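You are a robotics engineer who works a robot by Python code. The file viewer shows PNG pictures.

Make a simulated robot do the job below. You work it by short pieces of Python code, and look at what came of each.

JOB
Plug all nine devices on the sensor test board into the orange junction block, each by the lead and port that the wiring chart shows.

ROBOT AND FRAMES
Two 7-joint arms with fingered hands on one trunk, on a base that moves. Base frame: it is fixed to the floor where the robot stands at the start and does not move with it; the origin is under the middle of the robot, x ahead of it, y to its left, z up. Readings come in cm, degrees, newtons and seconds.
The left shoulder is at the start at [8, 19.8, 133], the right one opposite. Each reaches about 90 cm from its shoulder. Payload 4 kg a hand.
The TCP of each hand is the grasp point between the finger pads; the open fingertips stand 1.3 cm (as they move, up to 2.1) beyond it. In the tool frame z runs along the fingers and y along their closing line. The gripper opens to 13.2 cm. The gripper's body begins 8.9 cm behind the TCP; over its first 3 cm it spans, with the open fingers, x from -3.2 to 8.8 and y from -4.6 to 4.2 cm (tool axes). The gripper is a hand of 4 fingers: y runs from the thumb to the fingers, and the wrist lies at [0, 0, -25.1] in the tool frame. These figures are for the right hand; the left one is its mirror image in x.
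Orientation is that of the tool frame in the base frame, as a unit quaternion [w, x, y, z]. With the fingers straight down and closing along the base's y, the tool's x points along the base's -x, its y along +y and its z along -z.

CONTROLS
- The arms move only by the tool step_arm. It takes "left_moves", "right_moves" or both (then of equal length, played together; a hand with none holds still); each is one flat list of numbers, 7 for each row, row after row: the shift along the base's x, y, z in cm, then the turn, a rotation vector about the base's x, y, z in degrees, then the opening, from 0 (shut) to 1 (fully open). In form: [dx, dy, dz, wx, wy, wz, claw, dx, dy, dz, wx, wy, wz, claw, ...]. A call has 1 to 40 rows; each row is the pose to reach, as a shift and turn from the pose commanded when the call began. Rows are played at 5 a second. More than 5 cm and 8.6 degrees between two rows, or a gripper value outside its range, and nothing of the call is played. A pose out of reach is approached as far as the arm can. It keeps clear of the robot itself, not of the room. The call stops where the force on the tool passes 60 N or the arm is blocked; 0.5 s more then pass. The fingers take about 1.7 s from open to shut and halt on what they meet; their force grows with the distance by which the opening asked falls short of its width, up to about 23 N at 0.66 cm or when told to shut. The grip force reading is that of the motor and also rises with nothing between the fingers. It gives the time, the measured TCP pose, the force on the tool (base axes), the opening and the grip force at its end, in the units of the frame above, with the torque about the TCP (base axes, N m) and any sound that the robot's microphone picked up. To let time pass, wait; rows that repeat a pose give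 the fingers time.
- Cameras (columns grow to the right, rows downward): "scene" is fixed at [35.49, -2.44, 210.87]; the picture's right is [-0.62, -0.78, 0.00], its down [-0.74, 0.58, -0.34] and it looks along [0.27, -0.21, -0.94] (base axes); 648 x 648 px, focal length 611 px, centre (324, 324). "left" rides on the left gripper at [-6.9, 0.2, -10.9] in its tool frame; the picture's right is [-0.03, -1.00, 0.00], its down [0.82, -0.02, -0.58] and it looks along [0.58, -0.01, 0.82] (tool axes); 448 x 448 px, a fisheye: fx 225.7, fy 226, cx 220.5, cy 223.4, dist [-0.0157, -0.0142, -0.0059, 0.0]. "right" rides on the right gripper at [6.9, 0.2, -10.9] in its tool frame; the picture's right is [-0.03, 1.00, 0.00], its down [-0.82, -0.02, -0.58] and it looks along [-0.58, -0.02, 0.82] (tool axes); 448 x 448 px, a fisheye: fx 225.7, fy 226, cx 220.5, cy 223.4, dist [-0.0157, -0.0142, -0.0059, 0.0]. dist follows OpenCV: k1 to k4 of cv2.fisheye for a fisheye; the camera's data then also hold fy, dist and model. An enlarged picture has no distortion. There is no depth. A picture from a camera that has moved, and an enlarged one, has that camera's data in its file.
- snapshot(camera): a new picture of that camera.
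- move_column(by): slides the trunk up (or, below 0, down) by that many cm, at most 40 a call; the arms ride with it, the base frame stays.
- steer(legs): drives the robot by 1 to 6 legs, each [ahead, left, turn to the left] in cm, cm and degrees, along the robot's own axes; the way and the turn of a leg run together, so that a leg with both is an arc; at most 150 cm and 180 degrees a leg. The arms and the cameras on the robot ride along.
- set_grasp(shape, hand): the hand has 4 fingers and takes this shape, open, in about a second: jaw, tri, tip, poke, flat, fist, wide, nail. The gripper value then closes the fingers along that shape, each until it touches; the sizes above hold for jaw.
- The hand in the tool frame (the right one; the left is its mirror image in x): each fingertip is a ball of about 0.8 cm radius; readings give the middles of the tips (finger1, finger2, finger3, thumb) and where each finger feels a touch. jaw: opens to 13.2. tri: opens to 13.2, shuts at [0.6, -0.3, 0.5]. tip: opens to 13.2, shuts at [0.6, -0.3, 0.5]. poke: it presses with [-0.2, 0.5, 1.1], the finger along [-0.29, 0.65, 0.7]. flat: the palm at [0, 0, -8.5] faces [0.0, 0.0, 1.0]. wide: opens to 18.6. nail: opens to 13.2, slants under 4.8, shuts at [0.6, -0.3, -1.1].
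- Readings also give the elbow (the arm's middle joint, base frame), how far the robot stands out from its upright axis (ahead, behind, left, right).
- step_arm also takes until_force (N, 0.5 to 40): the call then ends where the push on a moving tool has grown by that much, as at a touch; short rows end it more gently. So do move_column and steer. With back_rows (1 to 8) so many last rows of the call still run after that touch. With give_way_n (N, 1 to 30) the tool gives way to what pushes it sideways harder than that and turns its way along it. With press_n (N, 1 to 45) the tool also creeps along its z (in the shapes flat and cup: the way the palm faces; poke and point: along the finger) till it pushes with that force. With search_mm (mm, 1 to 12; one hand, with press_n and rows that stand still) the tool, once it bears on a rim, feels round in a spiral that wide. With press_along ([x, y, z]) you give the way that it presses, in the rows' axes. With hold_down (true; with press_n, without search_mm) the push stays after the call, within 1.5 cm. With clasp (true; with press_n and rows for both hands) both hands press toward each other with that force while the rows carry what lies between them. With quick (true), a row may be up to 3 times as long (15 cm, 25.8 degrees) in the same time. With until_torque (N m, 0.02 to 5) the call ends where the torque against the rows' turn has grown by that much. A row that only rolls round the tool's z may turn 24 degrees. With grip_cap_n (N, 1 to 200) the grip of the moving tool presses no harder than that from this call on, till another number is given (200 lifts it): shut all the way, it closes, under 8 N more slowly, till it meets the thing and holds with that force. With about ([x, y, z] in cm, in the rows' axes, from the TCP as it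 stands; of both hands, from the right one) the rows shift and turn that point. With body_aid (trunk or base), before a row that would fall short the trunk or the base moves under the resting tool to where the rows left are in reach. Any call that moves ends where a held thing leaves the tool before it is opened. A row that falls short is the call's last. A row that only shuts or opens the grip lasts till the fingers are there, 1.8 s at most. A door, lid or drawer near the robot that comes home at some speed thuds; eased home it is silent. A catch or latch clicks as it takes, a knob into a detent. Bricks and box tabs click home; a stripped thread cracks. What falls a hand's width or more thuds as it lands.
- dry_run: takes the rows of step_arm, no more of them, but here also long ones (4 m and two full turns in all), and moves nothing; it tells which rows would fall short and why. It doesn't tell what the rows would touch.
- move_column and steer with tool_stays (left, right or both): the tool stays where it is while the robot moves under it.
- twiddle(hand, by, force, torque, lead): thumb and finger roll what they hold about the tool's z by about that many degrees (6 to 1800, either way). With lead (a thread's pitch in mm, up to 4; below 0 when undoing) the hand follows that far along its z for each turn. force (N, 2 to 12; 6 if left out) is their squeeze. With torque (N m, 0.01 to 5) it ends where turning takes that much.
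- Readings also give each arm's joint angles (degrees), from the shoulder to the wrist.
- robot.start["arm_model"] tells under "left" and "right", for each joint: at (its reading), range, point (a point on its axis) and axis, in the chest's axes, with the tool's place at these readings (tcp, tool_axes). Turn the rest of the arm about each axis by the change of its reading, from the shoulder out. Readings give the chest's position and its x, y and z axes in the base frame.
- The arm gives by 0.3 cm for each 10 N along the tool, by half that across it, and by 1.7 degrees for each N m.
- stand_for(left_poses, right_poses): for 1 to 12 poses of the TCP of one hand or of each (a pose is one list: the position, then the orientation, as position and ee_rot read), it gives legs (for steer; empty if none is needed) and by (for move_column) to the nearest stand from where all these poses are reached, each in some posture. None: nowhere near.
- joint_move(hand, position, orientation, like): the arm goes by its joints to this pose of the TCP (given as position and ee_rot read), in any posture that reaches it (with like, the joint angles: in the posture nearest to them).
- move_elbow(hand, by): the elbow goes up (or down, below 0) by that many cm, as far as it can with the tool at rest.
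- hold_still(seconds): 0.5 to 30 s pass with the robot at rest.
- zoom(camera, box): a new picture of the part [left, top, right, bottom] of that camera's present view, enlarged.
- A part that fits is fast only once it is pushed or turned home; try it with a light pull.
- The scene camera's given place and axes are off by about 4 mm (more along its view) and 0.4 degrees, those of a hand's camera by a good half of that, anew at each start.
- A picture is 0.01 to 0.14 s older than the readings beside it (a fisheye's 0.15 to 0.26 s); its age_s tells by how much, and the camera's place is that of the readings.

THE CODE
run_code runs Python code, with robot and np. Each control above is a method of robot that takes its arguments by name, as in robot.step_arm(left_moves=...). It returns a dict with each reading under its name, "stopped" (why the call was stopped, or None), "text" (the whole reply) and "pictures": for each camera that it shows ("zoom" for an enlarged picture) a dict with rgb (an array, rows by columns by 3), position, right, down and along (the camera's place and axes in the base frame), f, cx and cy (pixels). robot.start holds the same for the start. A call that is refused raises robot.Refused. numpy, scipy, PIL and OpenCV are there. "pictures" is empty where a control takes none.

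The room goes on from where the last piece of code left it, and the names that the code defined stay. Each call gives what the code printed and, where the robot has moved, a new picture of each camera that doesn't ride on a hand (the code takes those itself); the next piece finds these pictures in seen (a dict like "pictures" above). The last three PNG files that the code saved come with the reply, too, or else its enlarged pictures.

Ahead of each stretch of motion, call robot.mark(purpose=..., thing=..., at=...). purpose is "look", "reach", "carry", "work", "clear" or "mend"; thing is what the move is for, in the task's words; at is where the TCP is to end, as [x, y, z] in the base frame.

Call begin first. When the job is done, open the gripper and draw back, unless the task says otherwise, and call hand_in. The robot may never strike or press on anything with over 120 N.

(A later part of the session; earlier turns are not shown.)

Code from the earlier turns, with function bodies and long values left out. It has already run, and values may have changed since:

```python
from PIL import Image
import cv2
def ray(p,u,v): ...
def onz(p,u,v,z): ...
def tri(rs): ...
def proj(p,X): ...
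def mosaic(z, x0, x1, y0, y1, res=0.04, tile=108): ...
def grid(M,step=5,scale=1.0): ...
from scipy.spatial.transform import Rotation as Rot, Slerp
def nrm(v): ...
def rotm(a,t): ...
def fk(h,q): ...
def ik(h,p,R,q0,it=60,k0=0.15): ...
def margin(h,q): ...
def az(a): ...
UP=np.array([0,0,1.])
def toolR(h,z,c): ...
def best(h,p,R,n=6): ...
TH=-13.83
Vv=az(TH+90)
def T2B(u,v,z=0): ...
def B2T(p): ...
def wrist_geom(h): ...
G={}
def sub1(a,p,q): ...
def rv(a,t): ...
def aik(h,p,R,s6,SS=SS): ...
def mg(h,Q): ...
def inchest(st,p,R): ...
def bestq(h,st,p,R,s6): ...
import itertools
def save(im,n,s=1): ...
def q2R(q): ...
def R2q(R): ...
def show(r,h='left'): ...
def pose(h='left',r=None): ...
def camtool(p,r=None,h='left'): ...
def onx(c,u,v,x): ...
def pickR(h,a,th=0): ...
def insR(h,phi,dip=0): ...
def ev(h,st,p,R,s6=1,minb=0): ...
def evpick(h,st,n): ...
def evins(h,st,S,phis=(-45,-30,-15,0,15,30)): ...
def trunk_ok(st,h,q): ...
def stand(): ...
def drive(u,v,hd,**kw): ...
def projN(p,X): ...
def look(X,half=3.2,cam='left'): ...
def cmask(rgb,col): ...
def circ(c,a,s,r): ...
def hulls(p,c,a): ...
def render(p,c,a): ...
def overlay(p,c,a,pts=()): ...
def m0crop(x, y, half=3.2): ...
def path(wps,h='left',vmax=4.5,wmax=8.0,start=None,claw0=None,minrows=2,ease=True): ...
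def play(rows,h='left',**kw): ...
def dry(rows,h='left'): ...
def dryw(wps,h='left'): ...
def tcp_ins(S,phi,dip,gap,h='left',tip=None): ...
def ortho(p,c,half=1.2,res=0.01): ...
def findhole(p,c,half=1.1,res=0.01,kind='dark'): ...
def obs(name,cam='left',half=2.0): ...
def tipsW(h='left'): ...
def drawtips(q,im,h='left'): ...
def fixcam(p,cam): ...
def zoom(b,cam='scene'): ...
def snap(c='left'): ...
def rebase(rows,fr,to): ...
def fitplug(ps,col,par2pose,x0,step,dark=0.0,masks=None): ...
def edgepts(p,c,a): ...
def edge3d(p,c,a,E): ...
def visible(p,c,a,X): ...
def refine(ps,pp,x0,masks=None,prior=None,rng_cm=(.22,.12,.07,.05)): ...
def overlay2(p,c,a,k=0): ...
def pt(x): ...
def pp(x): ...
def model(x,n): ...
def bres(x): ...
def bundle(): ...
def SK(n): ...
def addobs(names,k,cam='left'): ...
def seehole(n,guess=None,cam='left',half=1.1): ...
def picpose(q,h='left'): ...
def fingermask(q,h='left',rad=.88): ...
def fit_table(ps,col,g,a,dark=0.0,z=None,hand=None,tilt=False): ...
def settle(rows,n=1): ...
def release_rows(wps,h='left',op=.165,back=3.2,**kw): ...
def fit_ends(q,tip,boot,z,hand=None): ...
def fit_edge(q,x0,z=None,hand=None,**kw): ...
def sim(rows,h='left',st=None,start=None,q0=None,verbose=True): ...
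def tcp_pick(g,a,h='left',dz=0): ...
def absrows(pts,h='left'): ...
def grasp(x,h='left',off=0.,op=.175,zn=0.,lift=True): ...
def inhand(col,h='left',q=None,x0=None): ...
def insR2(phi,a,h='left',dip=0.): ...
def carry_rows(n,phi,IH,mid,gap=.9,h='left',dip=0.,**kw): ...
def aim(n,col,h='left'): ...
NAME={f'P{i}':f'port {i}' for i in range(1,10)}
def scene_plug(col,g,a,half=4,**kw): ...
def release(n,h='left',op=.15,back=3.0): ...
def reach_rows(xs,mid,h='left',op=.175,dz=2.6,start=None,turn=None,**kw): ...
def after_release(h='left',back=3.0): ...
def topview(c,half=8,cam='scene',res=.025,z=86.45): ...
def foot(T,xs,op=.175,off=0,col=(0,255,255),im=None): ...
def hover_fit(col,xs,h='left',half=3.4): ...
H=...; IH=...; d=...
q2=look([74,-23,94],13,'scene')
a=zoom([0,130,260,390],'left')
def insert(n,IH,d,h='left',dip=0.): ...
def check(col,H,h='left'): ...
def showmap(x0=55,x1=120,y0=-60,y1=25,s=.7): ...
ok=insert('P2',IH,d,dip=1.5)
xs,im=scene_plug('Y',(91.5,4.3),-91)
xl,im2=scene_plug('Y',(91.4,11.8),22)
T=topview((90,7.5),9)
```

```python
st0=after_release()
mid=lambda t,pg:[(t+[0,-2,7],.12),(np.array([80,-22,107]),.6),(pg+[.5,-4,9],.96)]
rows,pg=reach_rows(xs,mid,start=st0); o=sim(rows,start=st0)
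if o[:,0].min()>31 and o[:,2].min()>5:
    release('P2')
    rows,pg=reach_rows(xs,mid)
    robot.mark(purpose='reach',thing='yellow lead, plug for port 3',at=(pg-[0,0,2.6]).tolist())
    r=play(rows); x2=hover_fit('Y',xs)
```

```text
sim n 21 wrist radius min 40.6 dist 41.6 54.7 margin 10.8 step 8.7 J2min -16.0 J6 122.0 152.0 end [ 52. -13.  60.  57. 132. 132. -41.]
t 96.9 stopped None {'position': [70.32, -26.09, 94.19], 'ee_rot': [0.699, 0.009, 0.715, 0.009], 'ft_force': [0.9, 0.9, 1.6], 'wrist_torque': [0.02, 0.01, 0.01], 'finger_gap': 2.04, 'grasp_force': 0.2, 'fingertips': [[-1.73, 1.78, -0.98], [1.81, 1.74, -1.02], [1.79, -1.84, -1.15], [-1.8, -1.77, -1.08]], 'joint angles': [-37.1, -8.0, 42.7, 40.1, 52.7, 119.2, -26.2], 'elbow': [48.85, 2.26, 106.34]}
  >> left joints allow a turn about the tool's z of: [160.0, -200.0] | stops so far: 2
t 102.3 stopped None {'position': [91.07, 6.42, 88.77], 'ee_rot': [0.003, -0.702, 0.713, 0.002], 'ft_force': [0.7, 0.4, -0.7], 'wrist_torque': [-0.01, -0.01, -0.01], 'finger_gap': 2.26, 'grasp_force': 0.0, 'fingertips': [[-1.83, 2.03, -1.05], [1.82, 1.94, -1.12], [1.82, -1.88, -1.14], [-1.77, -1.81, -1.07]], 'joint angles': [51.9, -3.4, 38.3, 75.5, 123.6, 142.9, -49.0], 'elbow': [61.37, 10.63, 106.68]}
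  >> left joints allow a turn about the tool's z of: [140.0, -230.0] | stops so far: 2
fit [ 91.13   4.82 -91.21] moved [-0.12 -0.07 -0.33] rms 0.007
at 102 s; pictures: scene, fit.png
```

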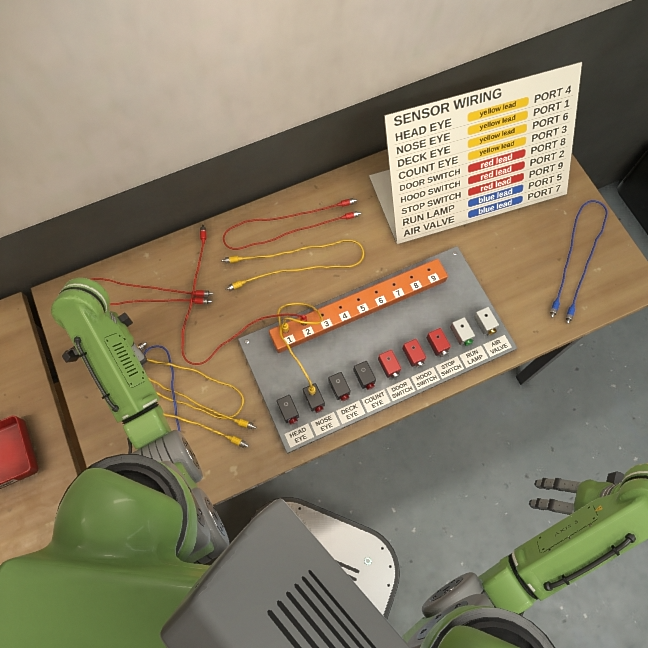

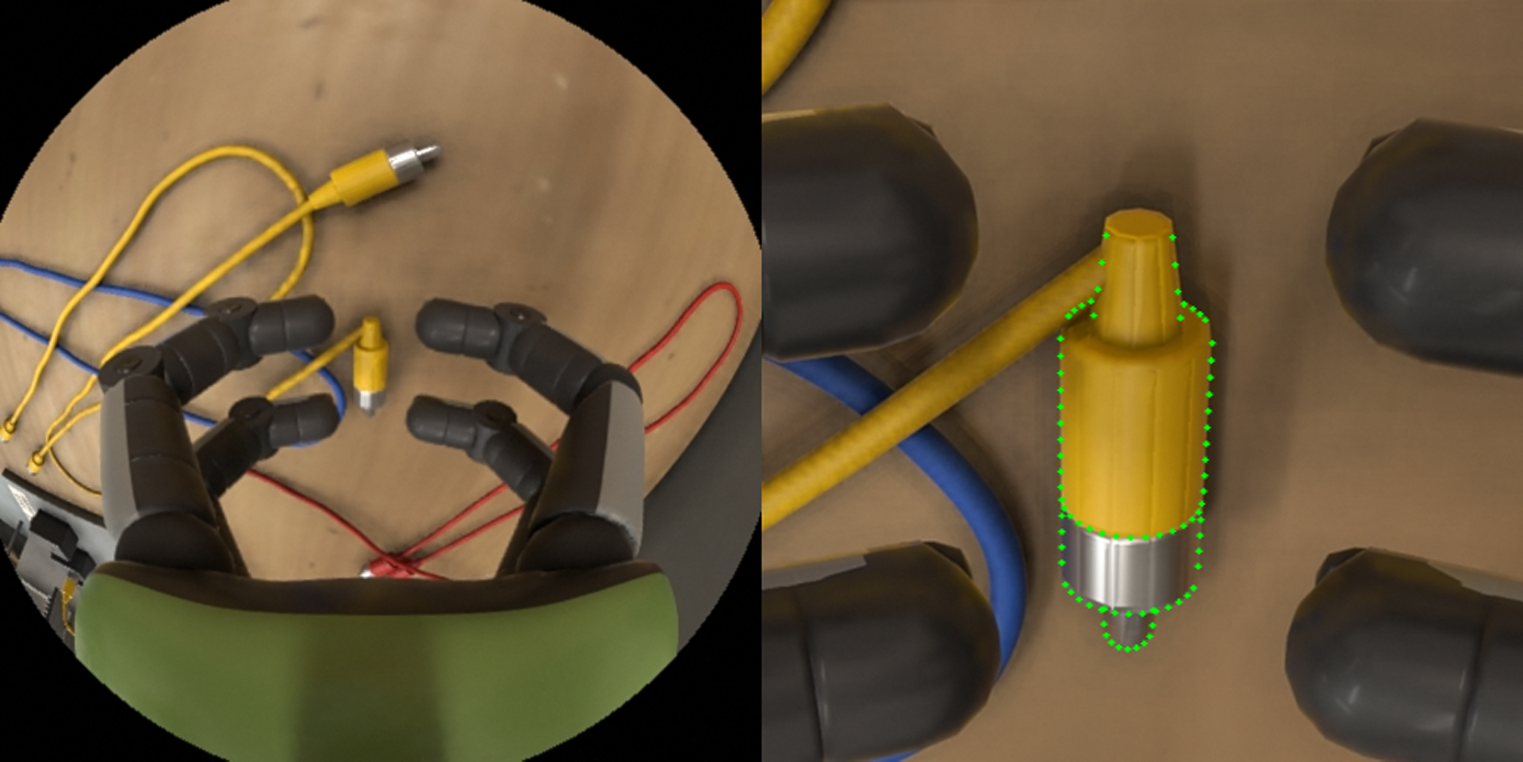

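```python
piv=np.r_[x2[:2],0]-1.7*az(x2[2]); pts=[]
def pk(a,off,dz,op=.175):
    p,R=tcp_pick(piv+1.7*az(a),a,dz=dz); return (p+off*R[:,1],R,op)
a0=x2[2]
pts=[pk(a0,-.1,1.6),pk(a0+3,-.3,.75)]+[pk(a0+s,-.8,dz) for s,dz in((9,.6),(17,.6),(25,.55),(33,.5),(41,.45),(47,.4))]+[pk(a0+47,-.3,.4)]*2
r=play(absrows(pts))
g=piv+1.7*az(a0+45); q=look([g[0],g[1],86.8],3.4); x3,o=fit_table([q],'Y',g,a0+45,hand='left'); t,R=pose(); print(x3,R.T@(np.r_[x3[:2],86.8]-t))
save(np.hstack([snap()['rgb'],o[0]]),'fit',1.7)
```

```text
t 104.4 stopped None {'position': [91.39, 6.98, 86.69], 'ee_rot': [0.002, 0.926, -0.377, 0.002], 'ft_force': [0.4, 0.2, 0.3], 'wrist_torque': [-0.01, 0.02, 0.02], 'finger_gap': 2.27, 'grasp_force': 0.1, 'fingertips': [[-1.83, 2.03, -1.05], [1.82, 1.94, -1.12], [1.82, -1.88, -1.14], [-1.77, -1.81, -1.07]], 'joint angles': [53.0, 1.2, 27.5, 80.2, 126.7, 139.5, -0.7], 'elbow': [61.5, 10.93, 105.36]}
  >> left joints allow a turn about the tool's z of: [180.0, -170.0] | stops so far: 2
[ 92.49282221   5.19555526 -59.65844682] [ 2.03615405  0.50693123 -0.09827138]
at 104 s; pictures: scene, fit.png
```

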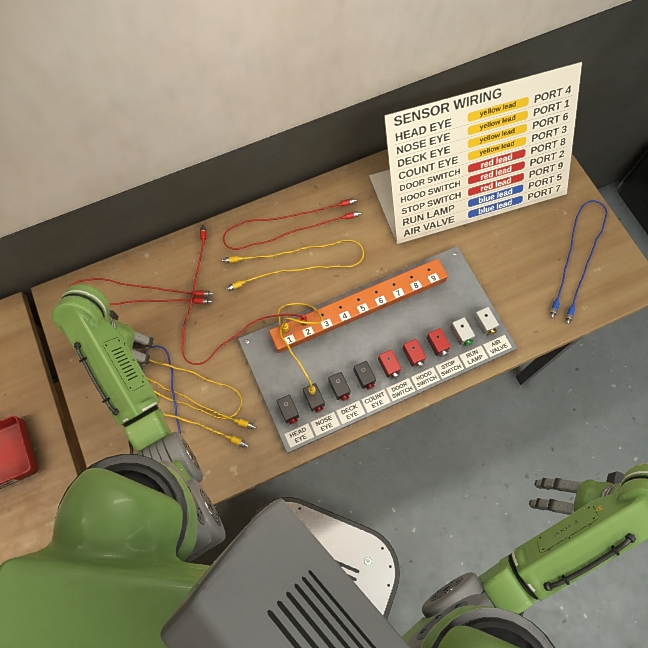

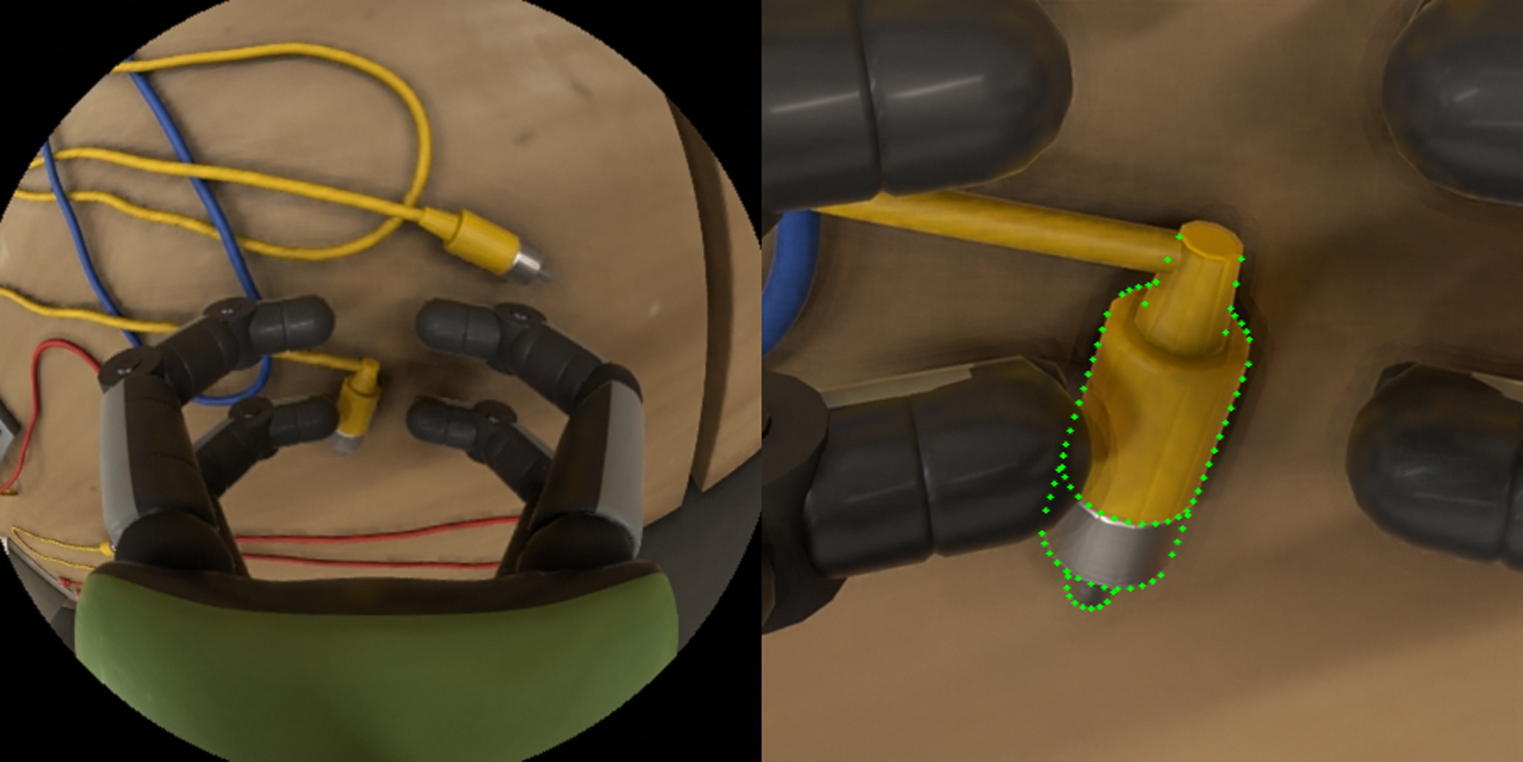

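```python
def grasp(x,h='left',off=0.,op=.175,zn=0.):
    p0,R0=tcp_pick(x[:2],x[2],h); p0=p0+off*R0[:,1]+zn*UP; t,R=pose(h); hgt=t[2]-p0[2]
    pts=[]
    if hgt>2.0: pts.append((p0+[0,0,hgt-.6],R0,op))
    if hgt>1.2: pts.append((p0+[0,0,1.0],R0,op))
    pts+=[(p0+[0,0,min(.35,hgt)],R0,op),(p0+[0,0,-.05],R0,op)]
    rows=absrows(pts,h)
    if np.linalg.norm(rows[0,3:6])>7: rows=np.r_[[np.r_[rows[0,:6]*.5,op]],rows]
    r=play(rows,h)
    if r['stopped']: return r
    return play([[0,0,0,0,0,0,op],[0,0,0,0,0,0,0],[0,0,0,0,0,0,0],[0,0,0,0,0,0,0]],h,press_n=3,grip_cap_n=5)
GS=.1
r=grasp([x3[0],x3[1],-56])
IH=inhand('Y'); print(IH['x'].round(2),IH['zg'],IH['rms'])
q2=look([72,-26,92],11,'scene')
save(np.hstack([snap()['rgb'],IH['im'],cv2.resize(q2['rgb'],(448,448))]),'fit',1.3)
rows,p2=carry_rows('P3',14,IH,lambda t,p2:[(t+[-2,-4,12],.08),(np.array([83,-18,107]),.35),(p2+[1,-2,7],.85)],dip=1.5); o=sim(rows); dry(rows)
```

```text
t 105.4 stopped None {'position': [91.5, 6.82, 86.05], 'ee_rot': [0.0, 0.883, -0.469, 0.0], 'ft_force': [0.1, -0.7, 0.9], 'wrist_torque': [-0.01, 0.02, 0.01], 'finger_gap': 2.27, 'grasp_force': 0.1, 'fingertips': [[-1.83, 2.03, -1.05], [1.82, 1.94, -1.12], [1.82, -1.88, -1.14], [-1.77, -1.81, -1.07]], 'joint angles': [52.5, 1.0, 28.0, 78.7, 127.9, 137.4, -10.6], 'elbow': [61.57, 10.84, 105.25]}
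  >> left joints allow a turn about the tool's z of: [170.0, -180.0] | stops so far: 2
t 107.5 stopped None {'position': [91.47, 6.74, 85.78], 'ee_rot': [-0.001, 0.883, -0.47, 0.001], 'ft_force': [-0.5, 0.0, 3.2], 'mean force': [0.16, 0.01, 0.58], 'wrist_torque': [-0.07, -0.01, 0.0], 'finger_gap': 0.36, 'grasp_force': 5.1, 'fingertips': [[-1.81, 0.48, -1.05], [1.75, 1.3, -1.2], [1.75, -1.25, -1.19], [-1.84, -0.73, -1.05]], 'touch': [None, [1.94, 0.68, -0.99], [1.8, -0.53, -0.98], None], 'joint angles': [52.5, 1.2, 27.3, 78.7, 128.7, 136.4, -9.8], 'elbow': [61.4, 10.89, 105.16]}
  >> left joints allow a turn about the tool's z of: [170.0, -180.0] | stops so far: 2
[ 2.19  0.03 -0.56  3.8   0.35] 0.3935613658466568 0.004831953275860649
sim n 25 wrist radius min 39.1 dist 40.5 57.8 margin 7.2 step 20.5 J2min -22.0 J6 114.0 157.0 end [-34.   2.  42.  29.  55. 114. -17.]
dry 25 every row is in reach
left fingertips at the last pose, as now bent (base frame): [[71.5, -29.7, 97.7], [71.3, -29.1, 94.1], [71.3, -31.6, 94.3], [71.5, -30.9, 97.8]]
at 108 s; pictures: scene, fit.png
```

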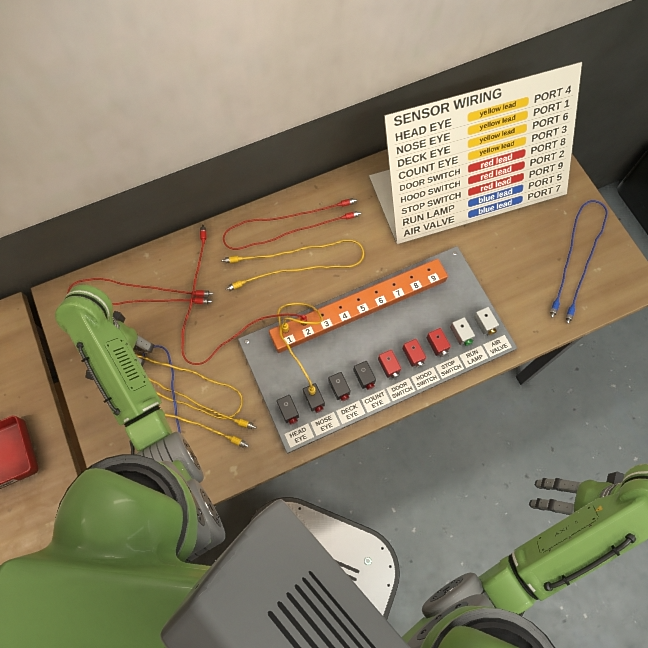

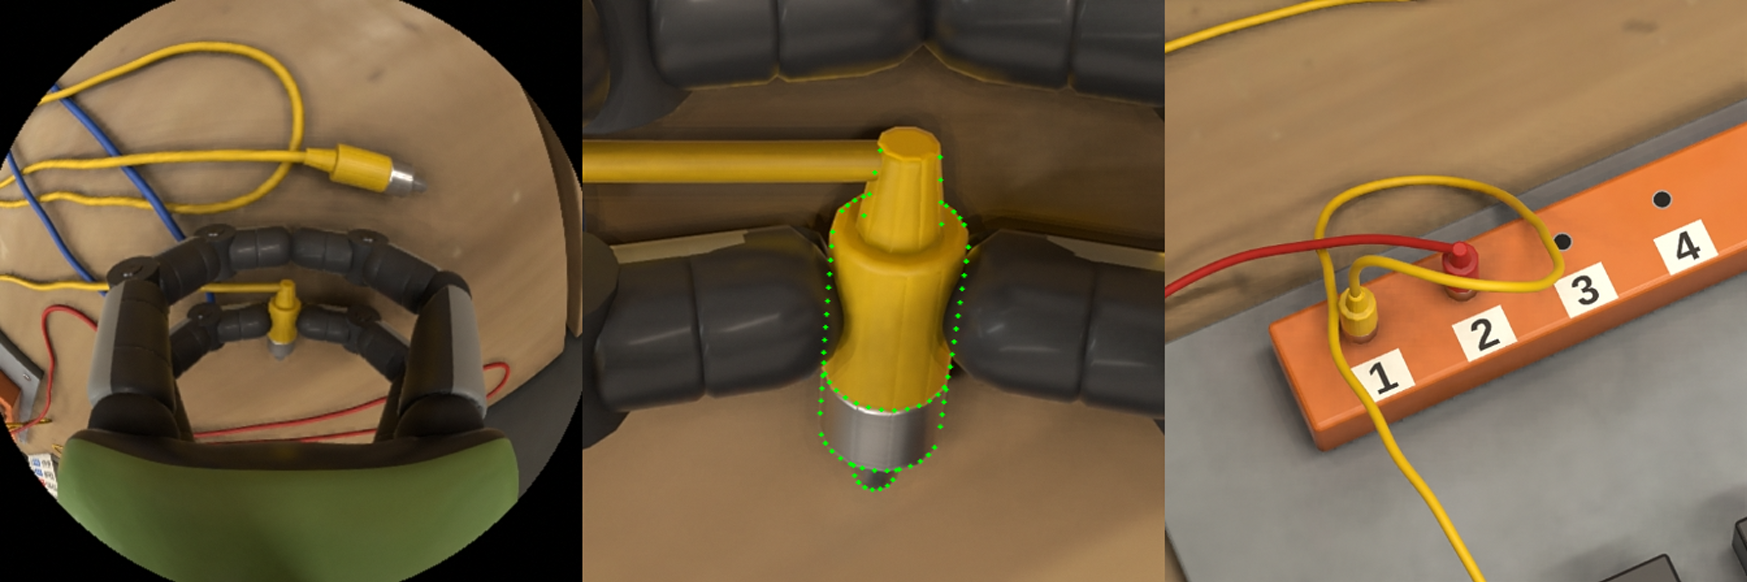

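```python
ZT=85.75; ZN=86.05
rows,p2=carry_rows('P3',14,IH,lambda t,p2:[(t+[-2,-4,11],.1),(np.array([83,-19,106]),.4),(p2-3.5*Vv+[0,0,6],.9),(p2-2.8*Vv+[0,0,.8],1)],dip=1.5); o=sim(rows); rr=dry(rows)
robot.mark(purpose='carry',thing='yellow lead, plug for port 3',at=p2.tolist())
r=play(rows); IH,H,d=aim('P3','Y')
```

```text
sim n 25 wrist radius min 39.0 dist 40.6 59.4 margin 10.9 step 20.0 J2min -21.0 J6 114.0 153.0 end [-34.   2.  42.  29.  55. 114. -17.]
dry 25 every row is in reach
left fingertips at the last pose, as now bent (base frame): [[71.5, -29.7, 97.7], [71.3, -29.1, 94.1], [71.3, -31.6, 94.3], [71.5, -30.9, 97.8]]
t 113.7 stopped None {'position': [72.51, -30.21, 95.89], 'ee_rot': [0.696, -0.027, 0.717, -0.022], 'ft_force': [-0.2, 0.1, 0.0], 'wrist_torque': [-0.04, 0.0, 0.02], 'finger_gap': 0.34, 'grasp_force': 4.5, 'fingertips': [[-1.81, 0.48, -1.05], [1.84, 1.31, -1.06], [1.75, -1.25, -1.19], [-1.84, -0.73, -1.05]], 'touch': [None, [1.91, 0.69, -0.93], [1.83, -0.66, -0.91], None], 'joint angles': [-33.4, 0.9, 41.1, 32.5, 55.0, 114.0, -17.9], 'elbow': [49.05, -1.93, 108.33]}
  >> left joints allow a turn about the tool's z of: [160.0, -190.0] | stops so far: 2
inhand [ 2.11  0.06 -0.91  2.07  0.38] zg 0.38 rms 0.001 tilt [-0.043 -0.034 -0.998] hole-model [0.11 0.04 0.04] 0.8 d [-0.01  0.2  -0.86]
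at 114 s; pictures: scene, fit.png
```

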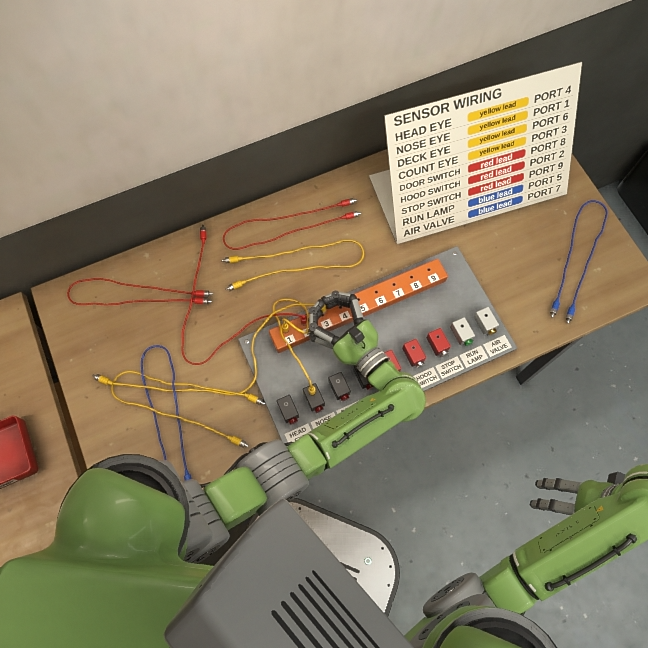

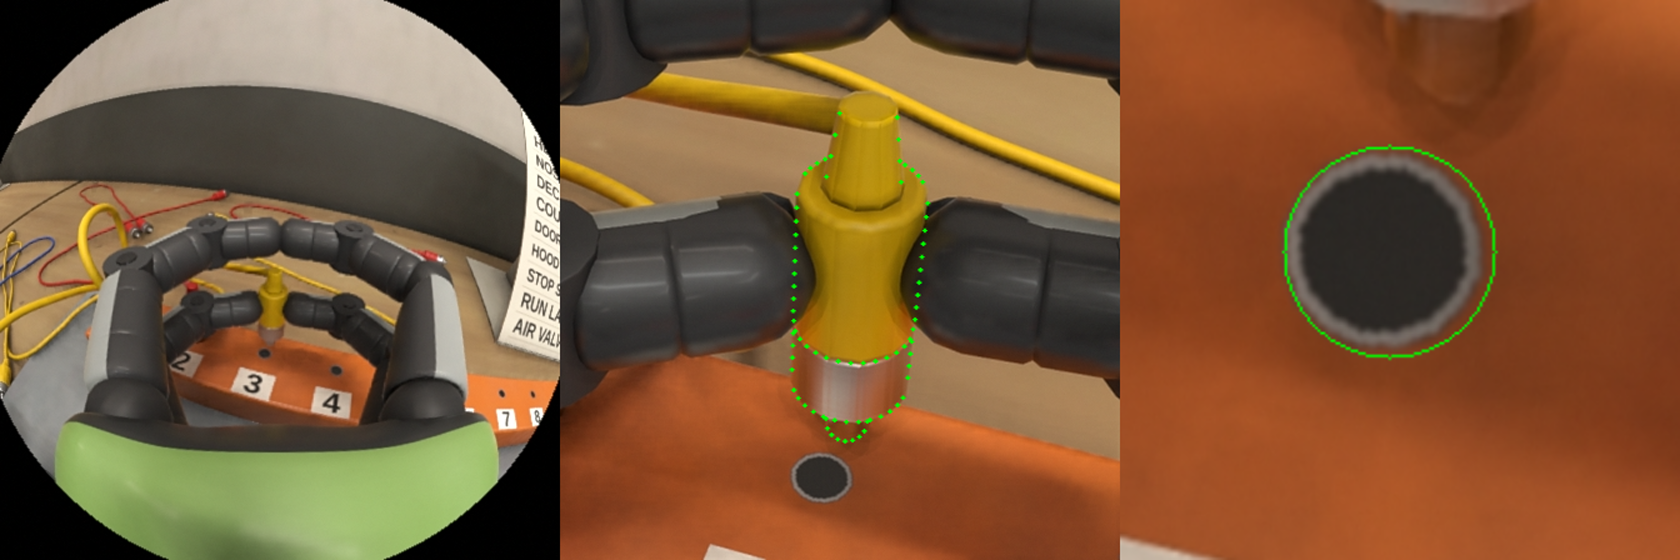

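```python
def insert(n,IH,d,h='left',dip=0.,extra=.68):
    t,R=pose(h); aw=IH['aW']; w=np.cross(aw,-UP)*.8; Rn=Rot.from_rotvec(w).as_matrix()@R
    dp=np.degrees(-np.arcsin(Rn[2,2]))
    if dp<dip-.3: Rn=rotm(nrm(np.cross(Rn[:,2],-UP)),np.radians(dip-.3-dp))@Rn
    sh=R@IH['tip']-Rn@IH['tip']; w=np.degrees(Rot.from_matrix(Rn@R.T).as_rotvec()); gap=-d[2]; dx=sh+[d[0],d[1],0]
    robot.mark(purpose='work',thing='plug into '+NAME[n],at=(t+dx-[0,0,gap+.95]).tolist())
    zs=[max(gap-.55,0)]+list(np.arange(gap-.3,gap+1.0,.17))
    r=play([[*(dx-[0,0,z]),*w,0] for z in zs],h,until_force=4,grip_cap_n=10)
    dep=t[2]+sh[2]-gap-r[h+'_position'][2]; print('depth',round(dep,2))
    if 'snap' in r['text']: return True
    if dep<.17: return False
    L=1.05-dep+extra; r=play([[0,0,-z,0,0,0,0] for z in np.linspace(.05,L,7)],h,until_force=15,grip_cap_n=22)
    print('depth',round(t[2]+sh[2]-gap-r[h+'_position'][2],2))
    return 'snap' in r['text']
ok=insert('P3',IH,d,dip=1.5); print(ok); check('Y',H); showmap(50,115,-50,25,.75)
```

```text
t 116.1 stopped stopped in row 9 (left hand): the force on the tool changed by as much as was asked; the commanded pose now lies on the row's line, as far along as the tool got {'position': [72.49, -30.07, 94.8], 'ee_rot': [0.699, -0.018, 0.715, -0.012], 'ft_force': [-0.1, 0.2, 0.7], 'wrist_torque': [-0.01, 0.02, 0.01], 'finger_gap': 0.21, 'grasp_force': 9.5, 'fingertips': [[-1.81, 0.48, -1.05], [1.84, 1.31, -1.06], [1.79, -1.07, -1.24], [-1.81, -0.74, -1.11]], 'touch': [None, [2.01, 0.79, -0.84], [1.9, -0.57, -0.8], None], 'joint angles': [-33.5, 2.9, 38.4, 30.5, 54.7, 114.2, -16.9], 'elbow': [49.24, -2.45, 108.32]}
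  >> left joints allow a turn about the tool's z of: [160.0, -190.0] | stops so far: 2 | stopped in row 9 (left hand): the force on the tool changed by as much as was asked; the commanded pose now lies on the row's line, as far along as the tool got
depth 0.24
t 118.3 stopped stopped in row 7 (left hand): the force on the tool changed by as much as was asked; the commanded pose now lies on the row's line, as far along as the tool got {'position': [72.53, -30.24, 93.94], 'ee_rot': [0.7, -0.016, 0.714, -0.012], 'ft_force': [0.2, 1.3, 2.5], 'wrist_torque': [0.13, 0.01, -0.06], 'finger_gap': 0.12, 'grasp_force': 22.1, 'fingertips': [[-1.77, 0.29, -1.14], [1.84, 1.31, -1.06], [1.8, -1.02, -1.14], [-1.81, -0.61, -1.17]], 'touch': [None, [2.05, 0.85, -0.75], [1.61, -0.46, -0.61], None], 'joint angles': [-33.4, 4.9, 36.2, 29.0, 54.8, 114.0, -15.3], 'elbow': [49.0, -2.88, 108.28]}
  >> left joints allow a turn about the tool's z of: [160.0, -190.0] | heard: snap | stops so far: 2 | stopped in row 7 (left hand): the force on the tool changed by as much as was asked; the commanded pose now lies on the row's line, as far along as the tool got
depth 1.1
True
after [  2.19   0.33  -0.61 -11.95   0.57] tip-hole [ 0.18 -0.62 -1.2 ] [-0.026 -0.246 -0.969]
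at 118 s; pictures: scene, fit.png, map.png
```

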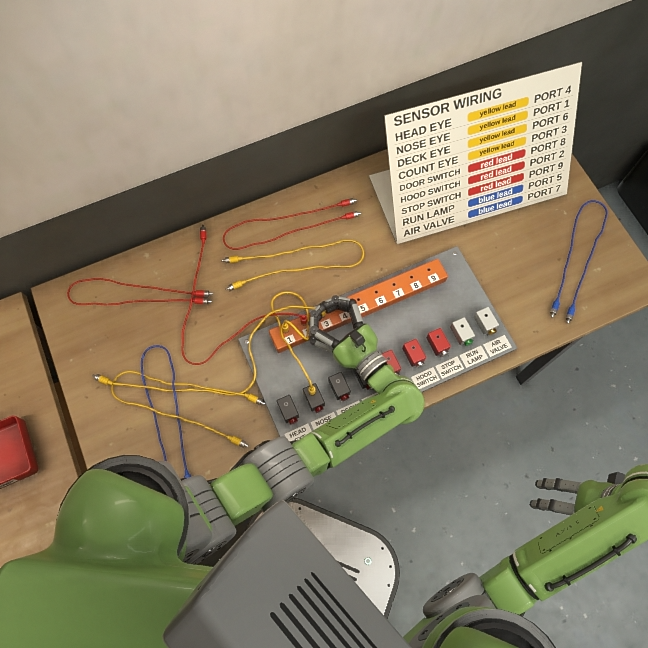

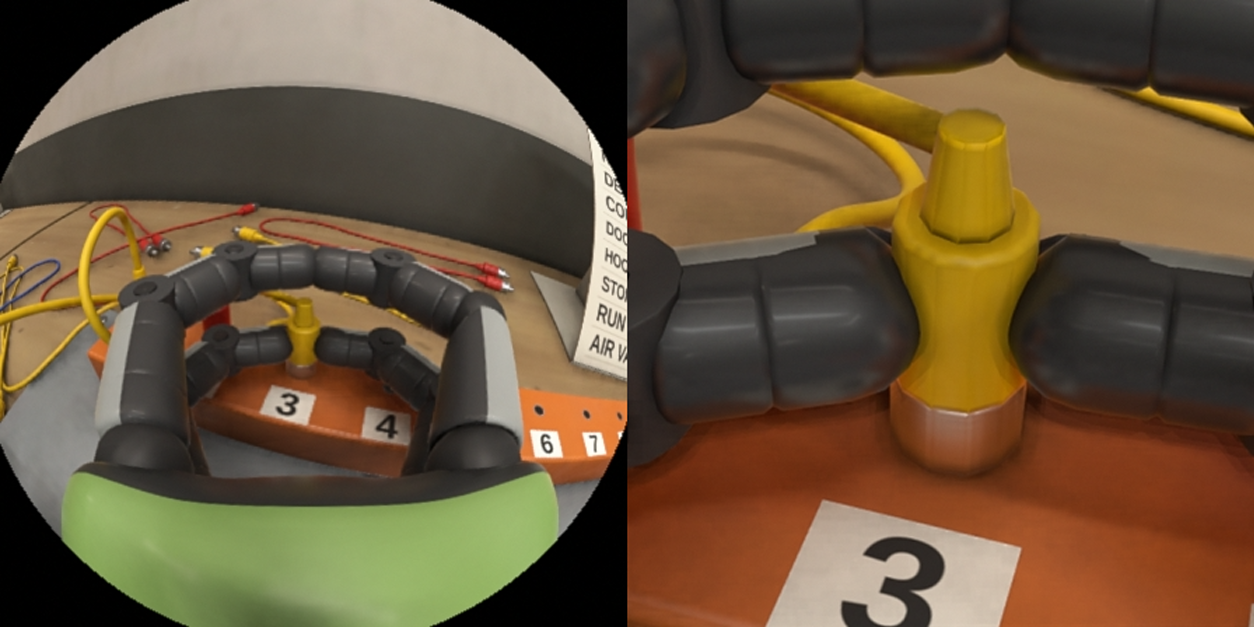

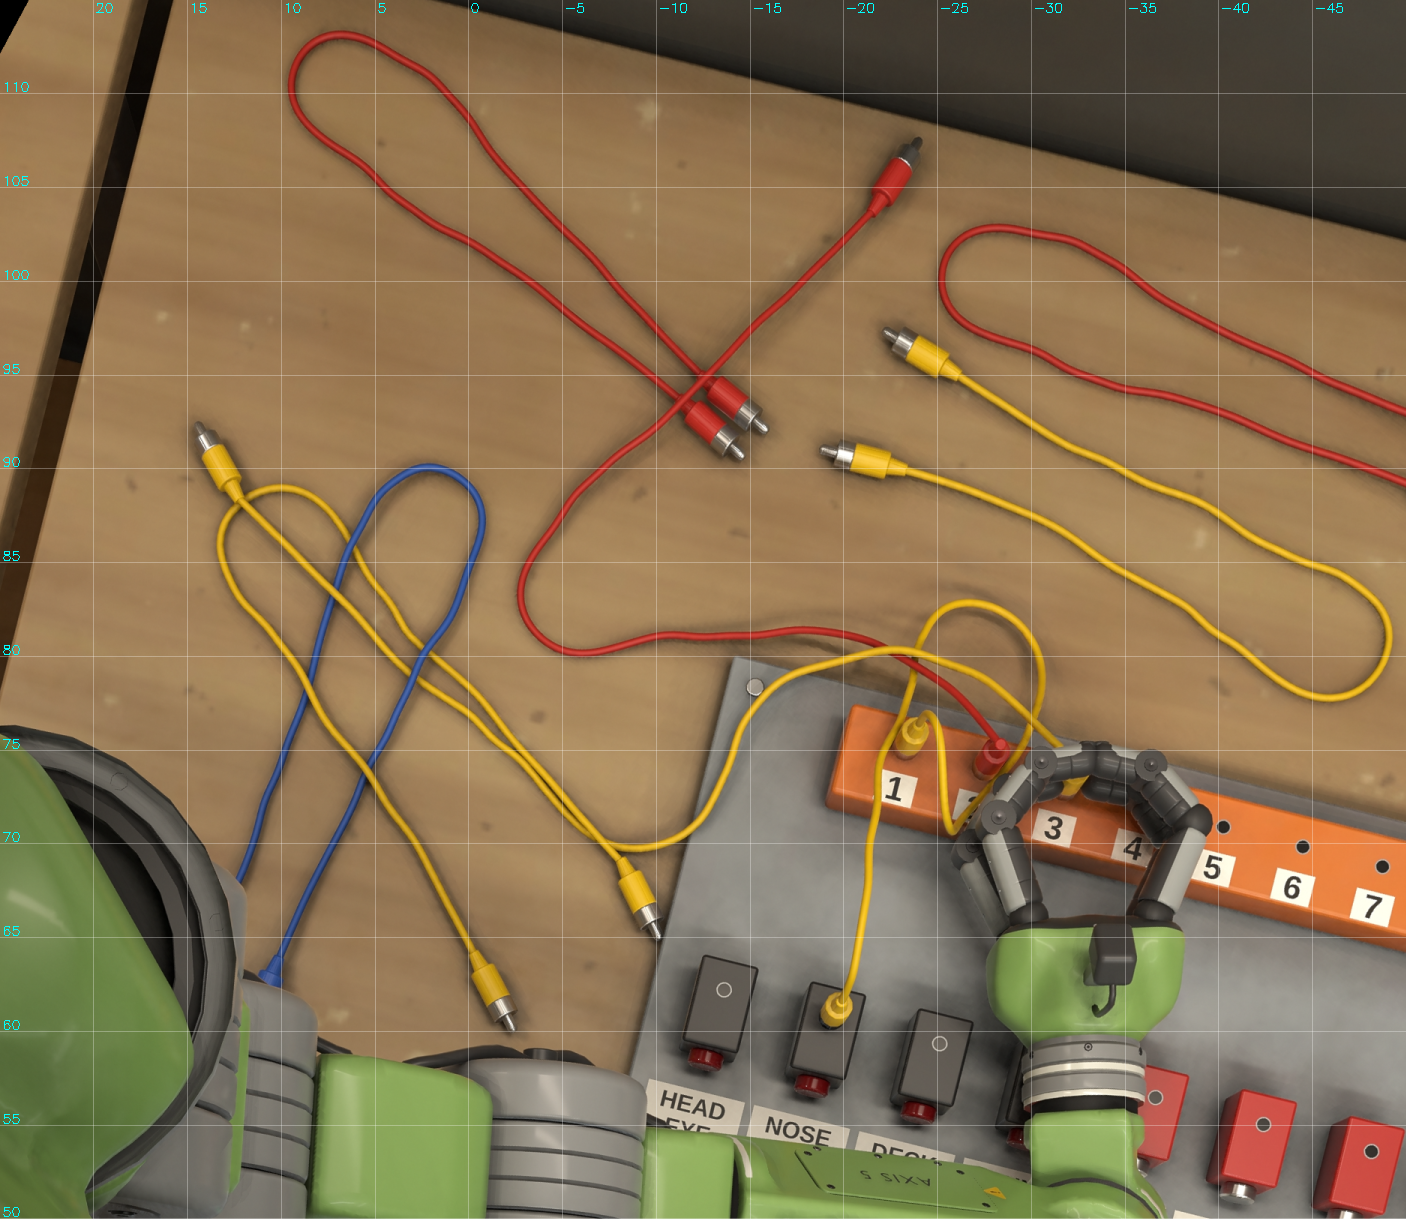

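```python
def ev(h,st,p,R,s6=1):
    Q=aik(h,*inchest(st,p,R),s6)
    if not len(Q): return -99,None
    j3x=7.7+16.8*np.sin(np.radians(Q[:,1]))*np.cos(np.radians(Q[:,0]))
    M=(mg(h,Q)*np.array([1,1,1,1.5,1,1.5,1])).min(1); M=np.minimum(M,np.abs(Q[:,5])-25); M=np.minimum(M,(Q[:,1]+38)*1.5); i=M.argmax()
    pc,Rc=inchest(st,p,R); W=pc-25.1*Rc[:,2]-G[h]['P'][1]
    return min(M[i],3*(trunk_ok(st,h,Q[i])-10),4*(63.5-np.linalg.norm(W)),4*(np.hypot(*W[:2])-28)),Q[i]
def evp(st,x,h='left'):
    p,R=tcp_pick(x[:2],x[2],h); return min(ev(h,st,p,R)[0],ev(h,st,p+[0,0,8],R)[0]+5)
def evi(st,n,phis,h='left'):
    o=[ev(h,st,SK(n)+4.5*UP,insR(h,TH+ph,1))[0] for ph in phis]; i=int(np.argmax(o)); return o[i],phis[i]
def search(picks,inss,us=range(10,31,4),vs=range(-30,41,5),hds=range(-90,1,15),zs=(130,),top=6,h='left',near=None):
    res=[]
    for st in itertools.product(us,vs,hds,zs):
        m=[evp(st,x,h) for x in picks]
        if m and min(m)<0: continue
        k=[evi(st,n,ph,h) for n,ph in inss]; res.append((round(min(m+[a for a,b in k]),1),st,np.round(m).astype(int).tolist(),[(round(a),b) for a,b in k]))
    res.sort(key=lambda a:-a[0])
    for a in res[:top]: print(a)
print(stand())
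search([(67.8,-8.7,-152),(62.5,11,163)],[('P4',(0,10)),('P5',(0,10))],zs=(132,))
print(); search([(67.8,-8.7,-152),(62.5,11,163),(62.4,-1.1,-152),(88,10,30)],[('P4',(0,10)),('P5',(0,10)),('D1',(-15,0,15)),('D4',(-15,0,15))],zs=(132,))
```

```text
(np.float64(26.081978322772986), np.float64(16.039688487324185), -59.8, 135.24)
(np.float64(14.3), (14, -10, 0, 132), [28, 15], [(22, 0), (14, 0)])
(np.float64(13.8), (14, -15, 0, 132), [27, 14], [(23, 10), (21, 0)])
(np.float64(12.7), (10, -10, -15, 132), [33, 13], [(22, 0), (20, 0)])
(np.float64(12.4), (10, -15, 0, 132), [12, 18], [(15, 0), (14, 0)])
(np.float64(12.4), (14, -20, 0, 132), [25, 12], [(26, 10), (24, 10)])
(np.float64(11.8), (14, -5, -15, 132), [34, 12], [(28, 0), (18, 0)])

(np.float64(4.6), (10, 10, -45, 132), [27, 5, 17, 17], [(16, 0), (5, 0), (7, 15), (21, 0)])
(np.float64(3.2), (22, 0, 0, 132), [31, 13, 21, 9], [(18, 0), (6, 0), (3, 15), (5, -15)])
(np.float64(2.6), (14, 5, -30, 132), [25, 3, 15, 17], [(19, 0), (8, 0), (3, 15), (22, 15)])
(np.float64(0.9), (10, 5, -30, 132), [34, 15, 24, 2], [(12, 0), (1, 0), (10, 15), (18, 0)])
(np.float64(0.7), (10, 15, -60, 132), [24, 1, 5, 28], [(20, 0), (8, 0), (4, 15), (25, 0)])
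(np.float64(-1.2), (18, 5, -15, 132), [30, 6, 20, 16], [(11, 0), (-1, 0), (11, 15), (13, 15)])
at 118 s; pictures: none, as the robot has not moved
```

```python
search([(67.8,-8.7,-152),(64,-1.1,-152)],[('P4',(0,10)),('D1',(-15,0,15))],us=range(10,27,3),vs=range(0,31,4),hds=range(-75,-14,15),zs=(133,),top=10)
xs,im=scene_plug('Y',(67.8,-8.7),-152); print(xs); T=topview(xs,7)
save(np.hstack([foot(T,xs),im[44:604,44:604]]),'fit',1.2)
```

```text
(np.float64(11.1), (16, 8, -30, 133), [27, 18], [(12, 0), (11, 15)])
(np.float64(10.4), (13, 12, -45, 133), [25, 15], [(13, 0), (10, 15)])
(np.float64(9.3), (10, 24, -75, 133), [24, 12], [(9, 0), (16, 15)])
(np.float64(8.7), (19, 4, -15, 133), [30, 24], [(12, 0), (9, 15)])
(np.float64(8.3), (10, 12, -45, 133), [33, 24], [(8, 0), (14, 15)])
(np.float64(7.7), (10, 16, -60, 133), [25, 15], [(15, 0), (8, 15)])
(np.float64(7.5), (13, 20, -60, 133), [24, 8], [(8, 0), (15, 15)])
(np.float64(7.2), (16, 4, -15, 133), [34, 24], [(7, 0), (12, 15)])
(np.float64(7.0), (13, 8, -30, 133), [34, 24], [(7, 0), (13, 15)])
(np.float64(6.3), (10, 4, -30, 133), [34, 24], [(12, 0), (6, 15)])
[  67.23891587   -8.62691591 -154.02750144]
Traceback (most recent call last):
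  File "code70", line 3, in <module>
    save(np.hstack([foot(T,xs),im[44:604,44:604]]),'fit',1.2)
         ~~~~~~~~~^^^^^^^^^^^^^^^^^^^^^^^^^^^^^^^^
ValueError: all the input array dimensions except for the concatenation axis must match exactly, but along dimension 0, the array at index 0 has size 561 and the array at index 1 has size 560
at 118 s; pictures: 515_zoom.png, 517_zoom.png
```

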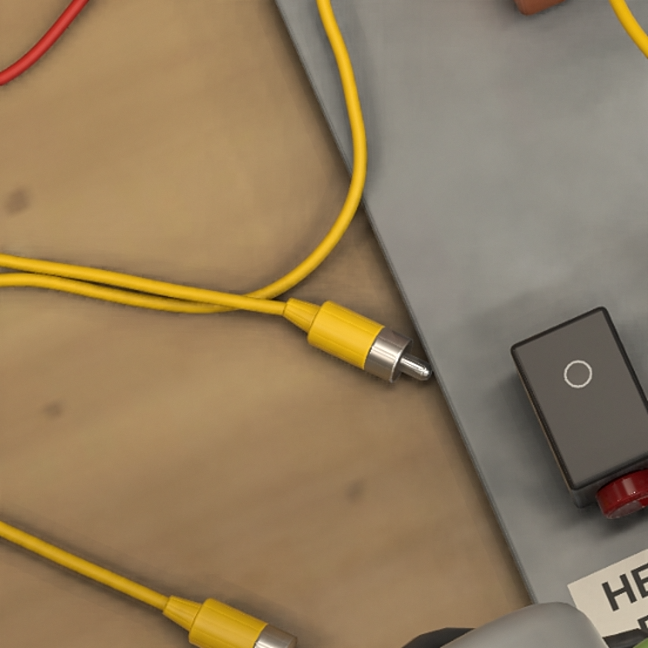

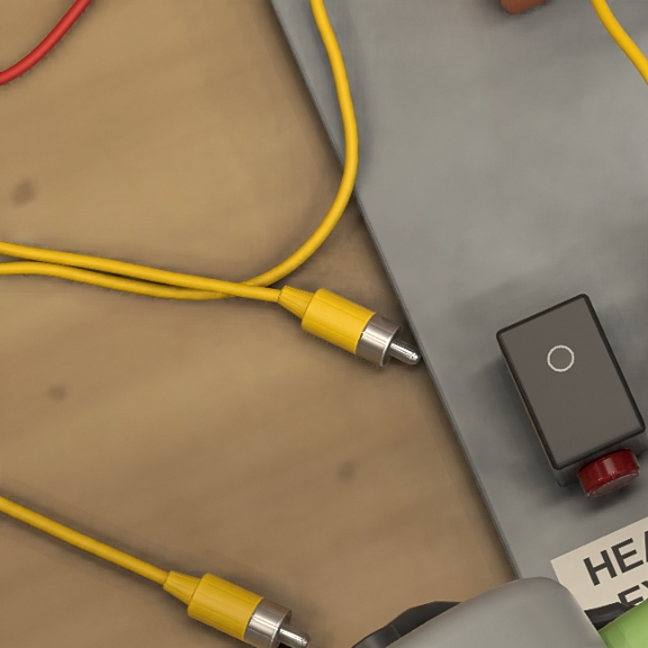

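```python
def prepose(st_new,p,R):
    """pose now that becomes (p,R) after the drive to st_new"""
    u,v,hd,z=stand(); pc,Rc=inchest((*st_new[:3],z),p,R); C=rotm(UP,np.radians(hd)); return T2B(u,v,z)+C@pc,C@Rc
stn=(16,8,-32)
pg,Rg=tcp_pick(xs[:2],xs[2],dz=2.6)
pp_,Rp_=prepose(stn,pg+[1,0,16],Rg); st0=after_release(); sl=Slerp([0,1],Rot.from_matrix([st0[1],Rp_]))
wps=[(st0[0]+[0,-2,6],sl(.12).as_matrix(),.175),(pp_,sl(.75).as_matrix(),.175)]
rows=path(wps,start=st0,claw0=.15); o=sim(rows,start=st0); print(pp_)
if o[:,0].min()>31 and o[:,2].min()>5:
    release('P3')
    robot.mark(purpose='reach',thing='yellow lead, plug for port 4',at=(pg-[0,0,2.6]).tolist())
    r=play(path(wps)); r=drive(*stn)
    rows,pg=reach_rows(xs,lambda t,pg:[(pg+[0,0,8],.9)]); sim(rows)
    xs2,im=scene_plug('Y',(67.8,-8.7),-152); print(xs2)
```

```text
sim n 11 wrist radius min 39.4 dist 40.0 57.3 margin 12.9 step 9.9 J2min -17.0 J6 118.0 151.0 end [-15. -17.  79.  61.  94. 151. -90.]
[ 70.12465496 -25.52803654 104.65      ]
t 120.2 stopped None {'position': [69.38, -30.23, 94.85], 'ee_rot': [0.7, -0.018, 0.714, -0.013], 'ft_force': [-0.4, -0.8, -1.0], 'wrist_torque': [-0.01, 0.01, 0.03], 'finger_gap': 2.04, 'grasp_force': 0.1, 'fingertips': [[-1.82, 1.82, -1.08], [1.78, 1.87, -0.98], [1.76, -1.84, -1.08], [-1.81, -1.8, -1.09]], 'joint angles': [-37.5, 3.8, 38.3, 29.5, 52.7, 119.8, -19.6], 'elbow': [47.82, -2.62, 108.4]}
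  >> left joints allow a turn about the tool's z of: [160.0, -200.0] | stops so far: 2
t 122.9 stopped None {'position': [70.29, -25.66, 104.7], 'ee_rot': [0.193, 0.011, 0.981, -0.003], 'ft_force': [0.2, 0.7, -0.1], 'wrist_torque': [-0.02, 0.01, -0.03], 'finger_gap': 2.19, 'grasp_force': 0.1, 'fingertips': [[-1.85, 1.86, -1.13], [1.78, 1.87, -0.98], [1.78, -1.93, -1.16], [-1.87, -1.99, -0.99]], 'joint angles': [-14.0, -21.5, 87.4, 54.2, 99.6, 144.8, -84.8], 'elbow': [52.75, 1.93, 116.0]}
  >> left joints allow a turn about the tool's z of: [90.0, -270.0] | stops so far: 2
t 124.8 stopped None {'position': [70.05, -7.63, 104.53], 'ee_rot': [0.189, -0.223, 0.955, 0.043], 'ft_force': [0.3, -0.7, -0.1], 'wrist_torque': [0.02, 0.02, 0.02], 'finger_gap': 2.19, 'grasp_force': 0.0, 'fingertips': [[-1.85, 1.86, -1.13], [1.78, 1.87, -0.98], [1.78, -1.93, -1.16], [-1.87, -1.99, -0.99]], 'joint angles': [-14.0, -21.5, 87.5, 54.1, 99.5, 144.8, -84.8], 'elbow': [42.03, 8.66, 116.12]}
  >> stops so far: 2
stand [ 15.7   8.1 -32.7 135. ] [57.4, 27.5, 28.1, 47.4]
sim n 7 wrist radius min 39.6 dist 40.4 47.4 margin 14.0 step 10.2 J2min -17.0 J6 132.0 150.0 end [ -2. -10.  56.  58. 132. 132. -77.]
[  41.2494258   -23.49429376 -134.32971144]
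at 125 s; pictures: scene, 522_zoom.png
```

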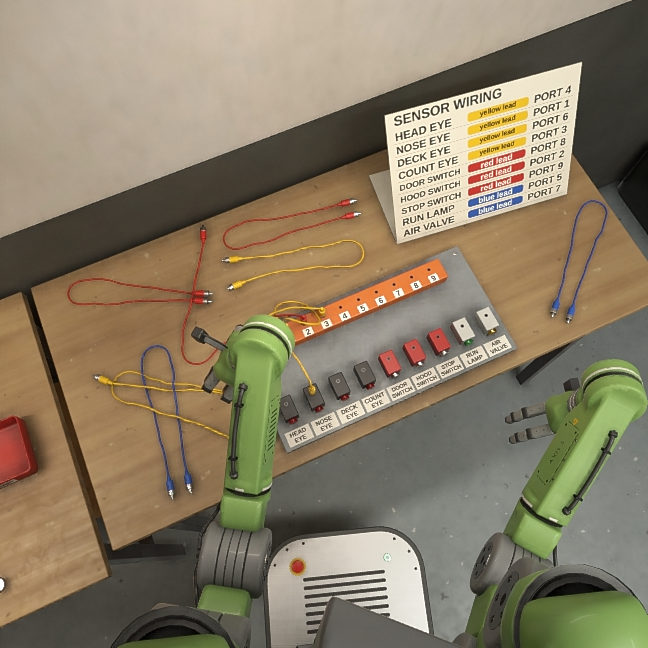

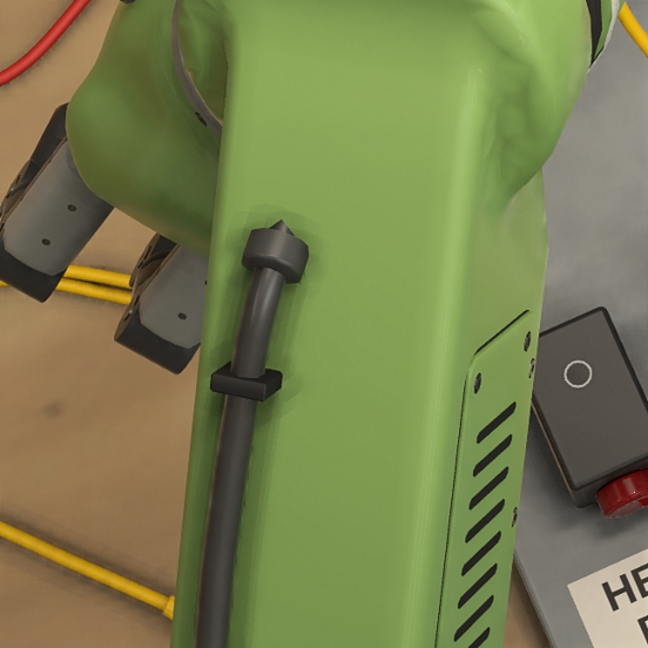

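```python
r=play(rows); x2=hover_fit('Y',xs)
T=topview(x2,6,'left',z=86.0); save(foot(T,x2),'top',1.4)
```

```text
t 126.4 stopped None {'position': [68.94, -7.81, 88.67], 'ee_rot': [-0.001, -0.224, 0.975, 0.002], 'ft_force': [0.4, 0.3, -0.8], 'wrist_torque': [0.0, 0.03, 0.0], 'finger_gap': 2.19, 'grasp_force': 0.1, 'fingertips': [[-1.85, 1.86, -1.13], [1.78, 1.87, -0.98], [1.78, -1.93, -1.16], [-1.87, -1.99, -0.99]], 'joint angles': [-2.6, -11.2, 58.9, 56.7, 131.8, 131.8, -77.1], 'elbow': [43.94, 9.72, 110.1]}
  >> left joints allow a turn about the tool's z of: [100.0, -260.0] | stops so far: 2
fit [  67.06   -8.54 -153.04] moved [-0.18  0.08  0.99] rms 0.011
at 126 s; pictures: scene, fit.png, top.png
```

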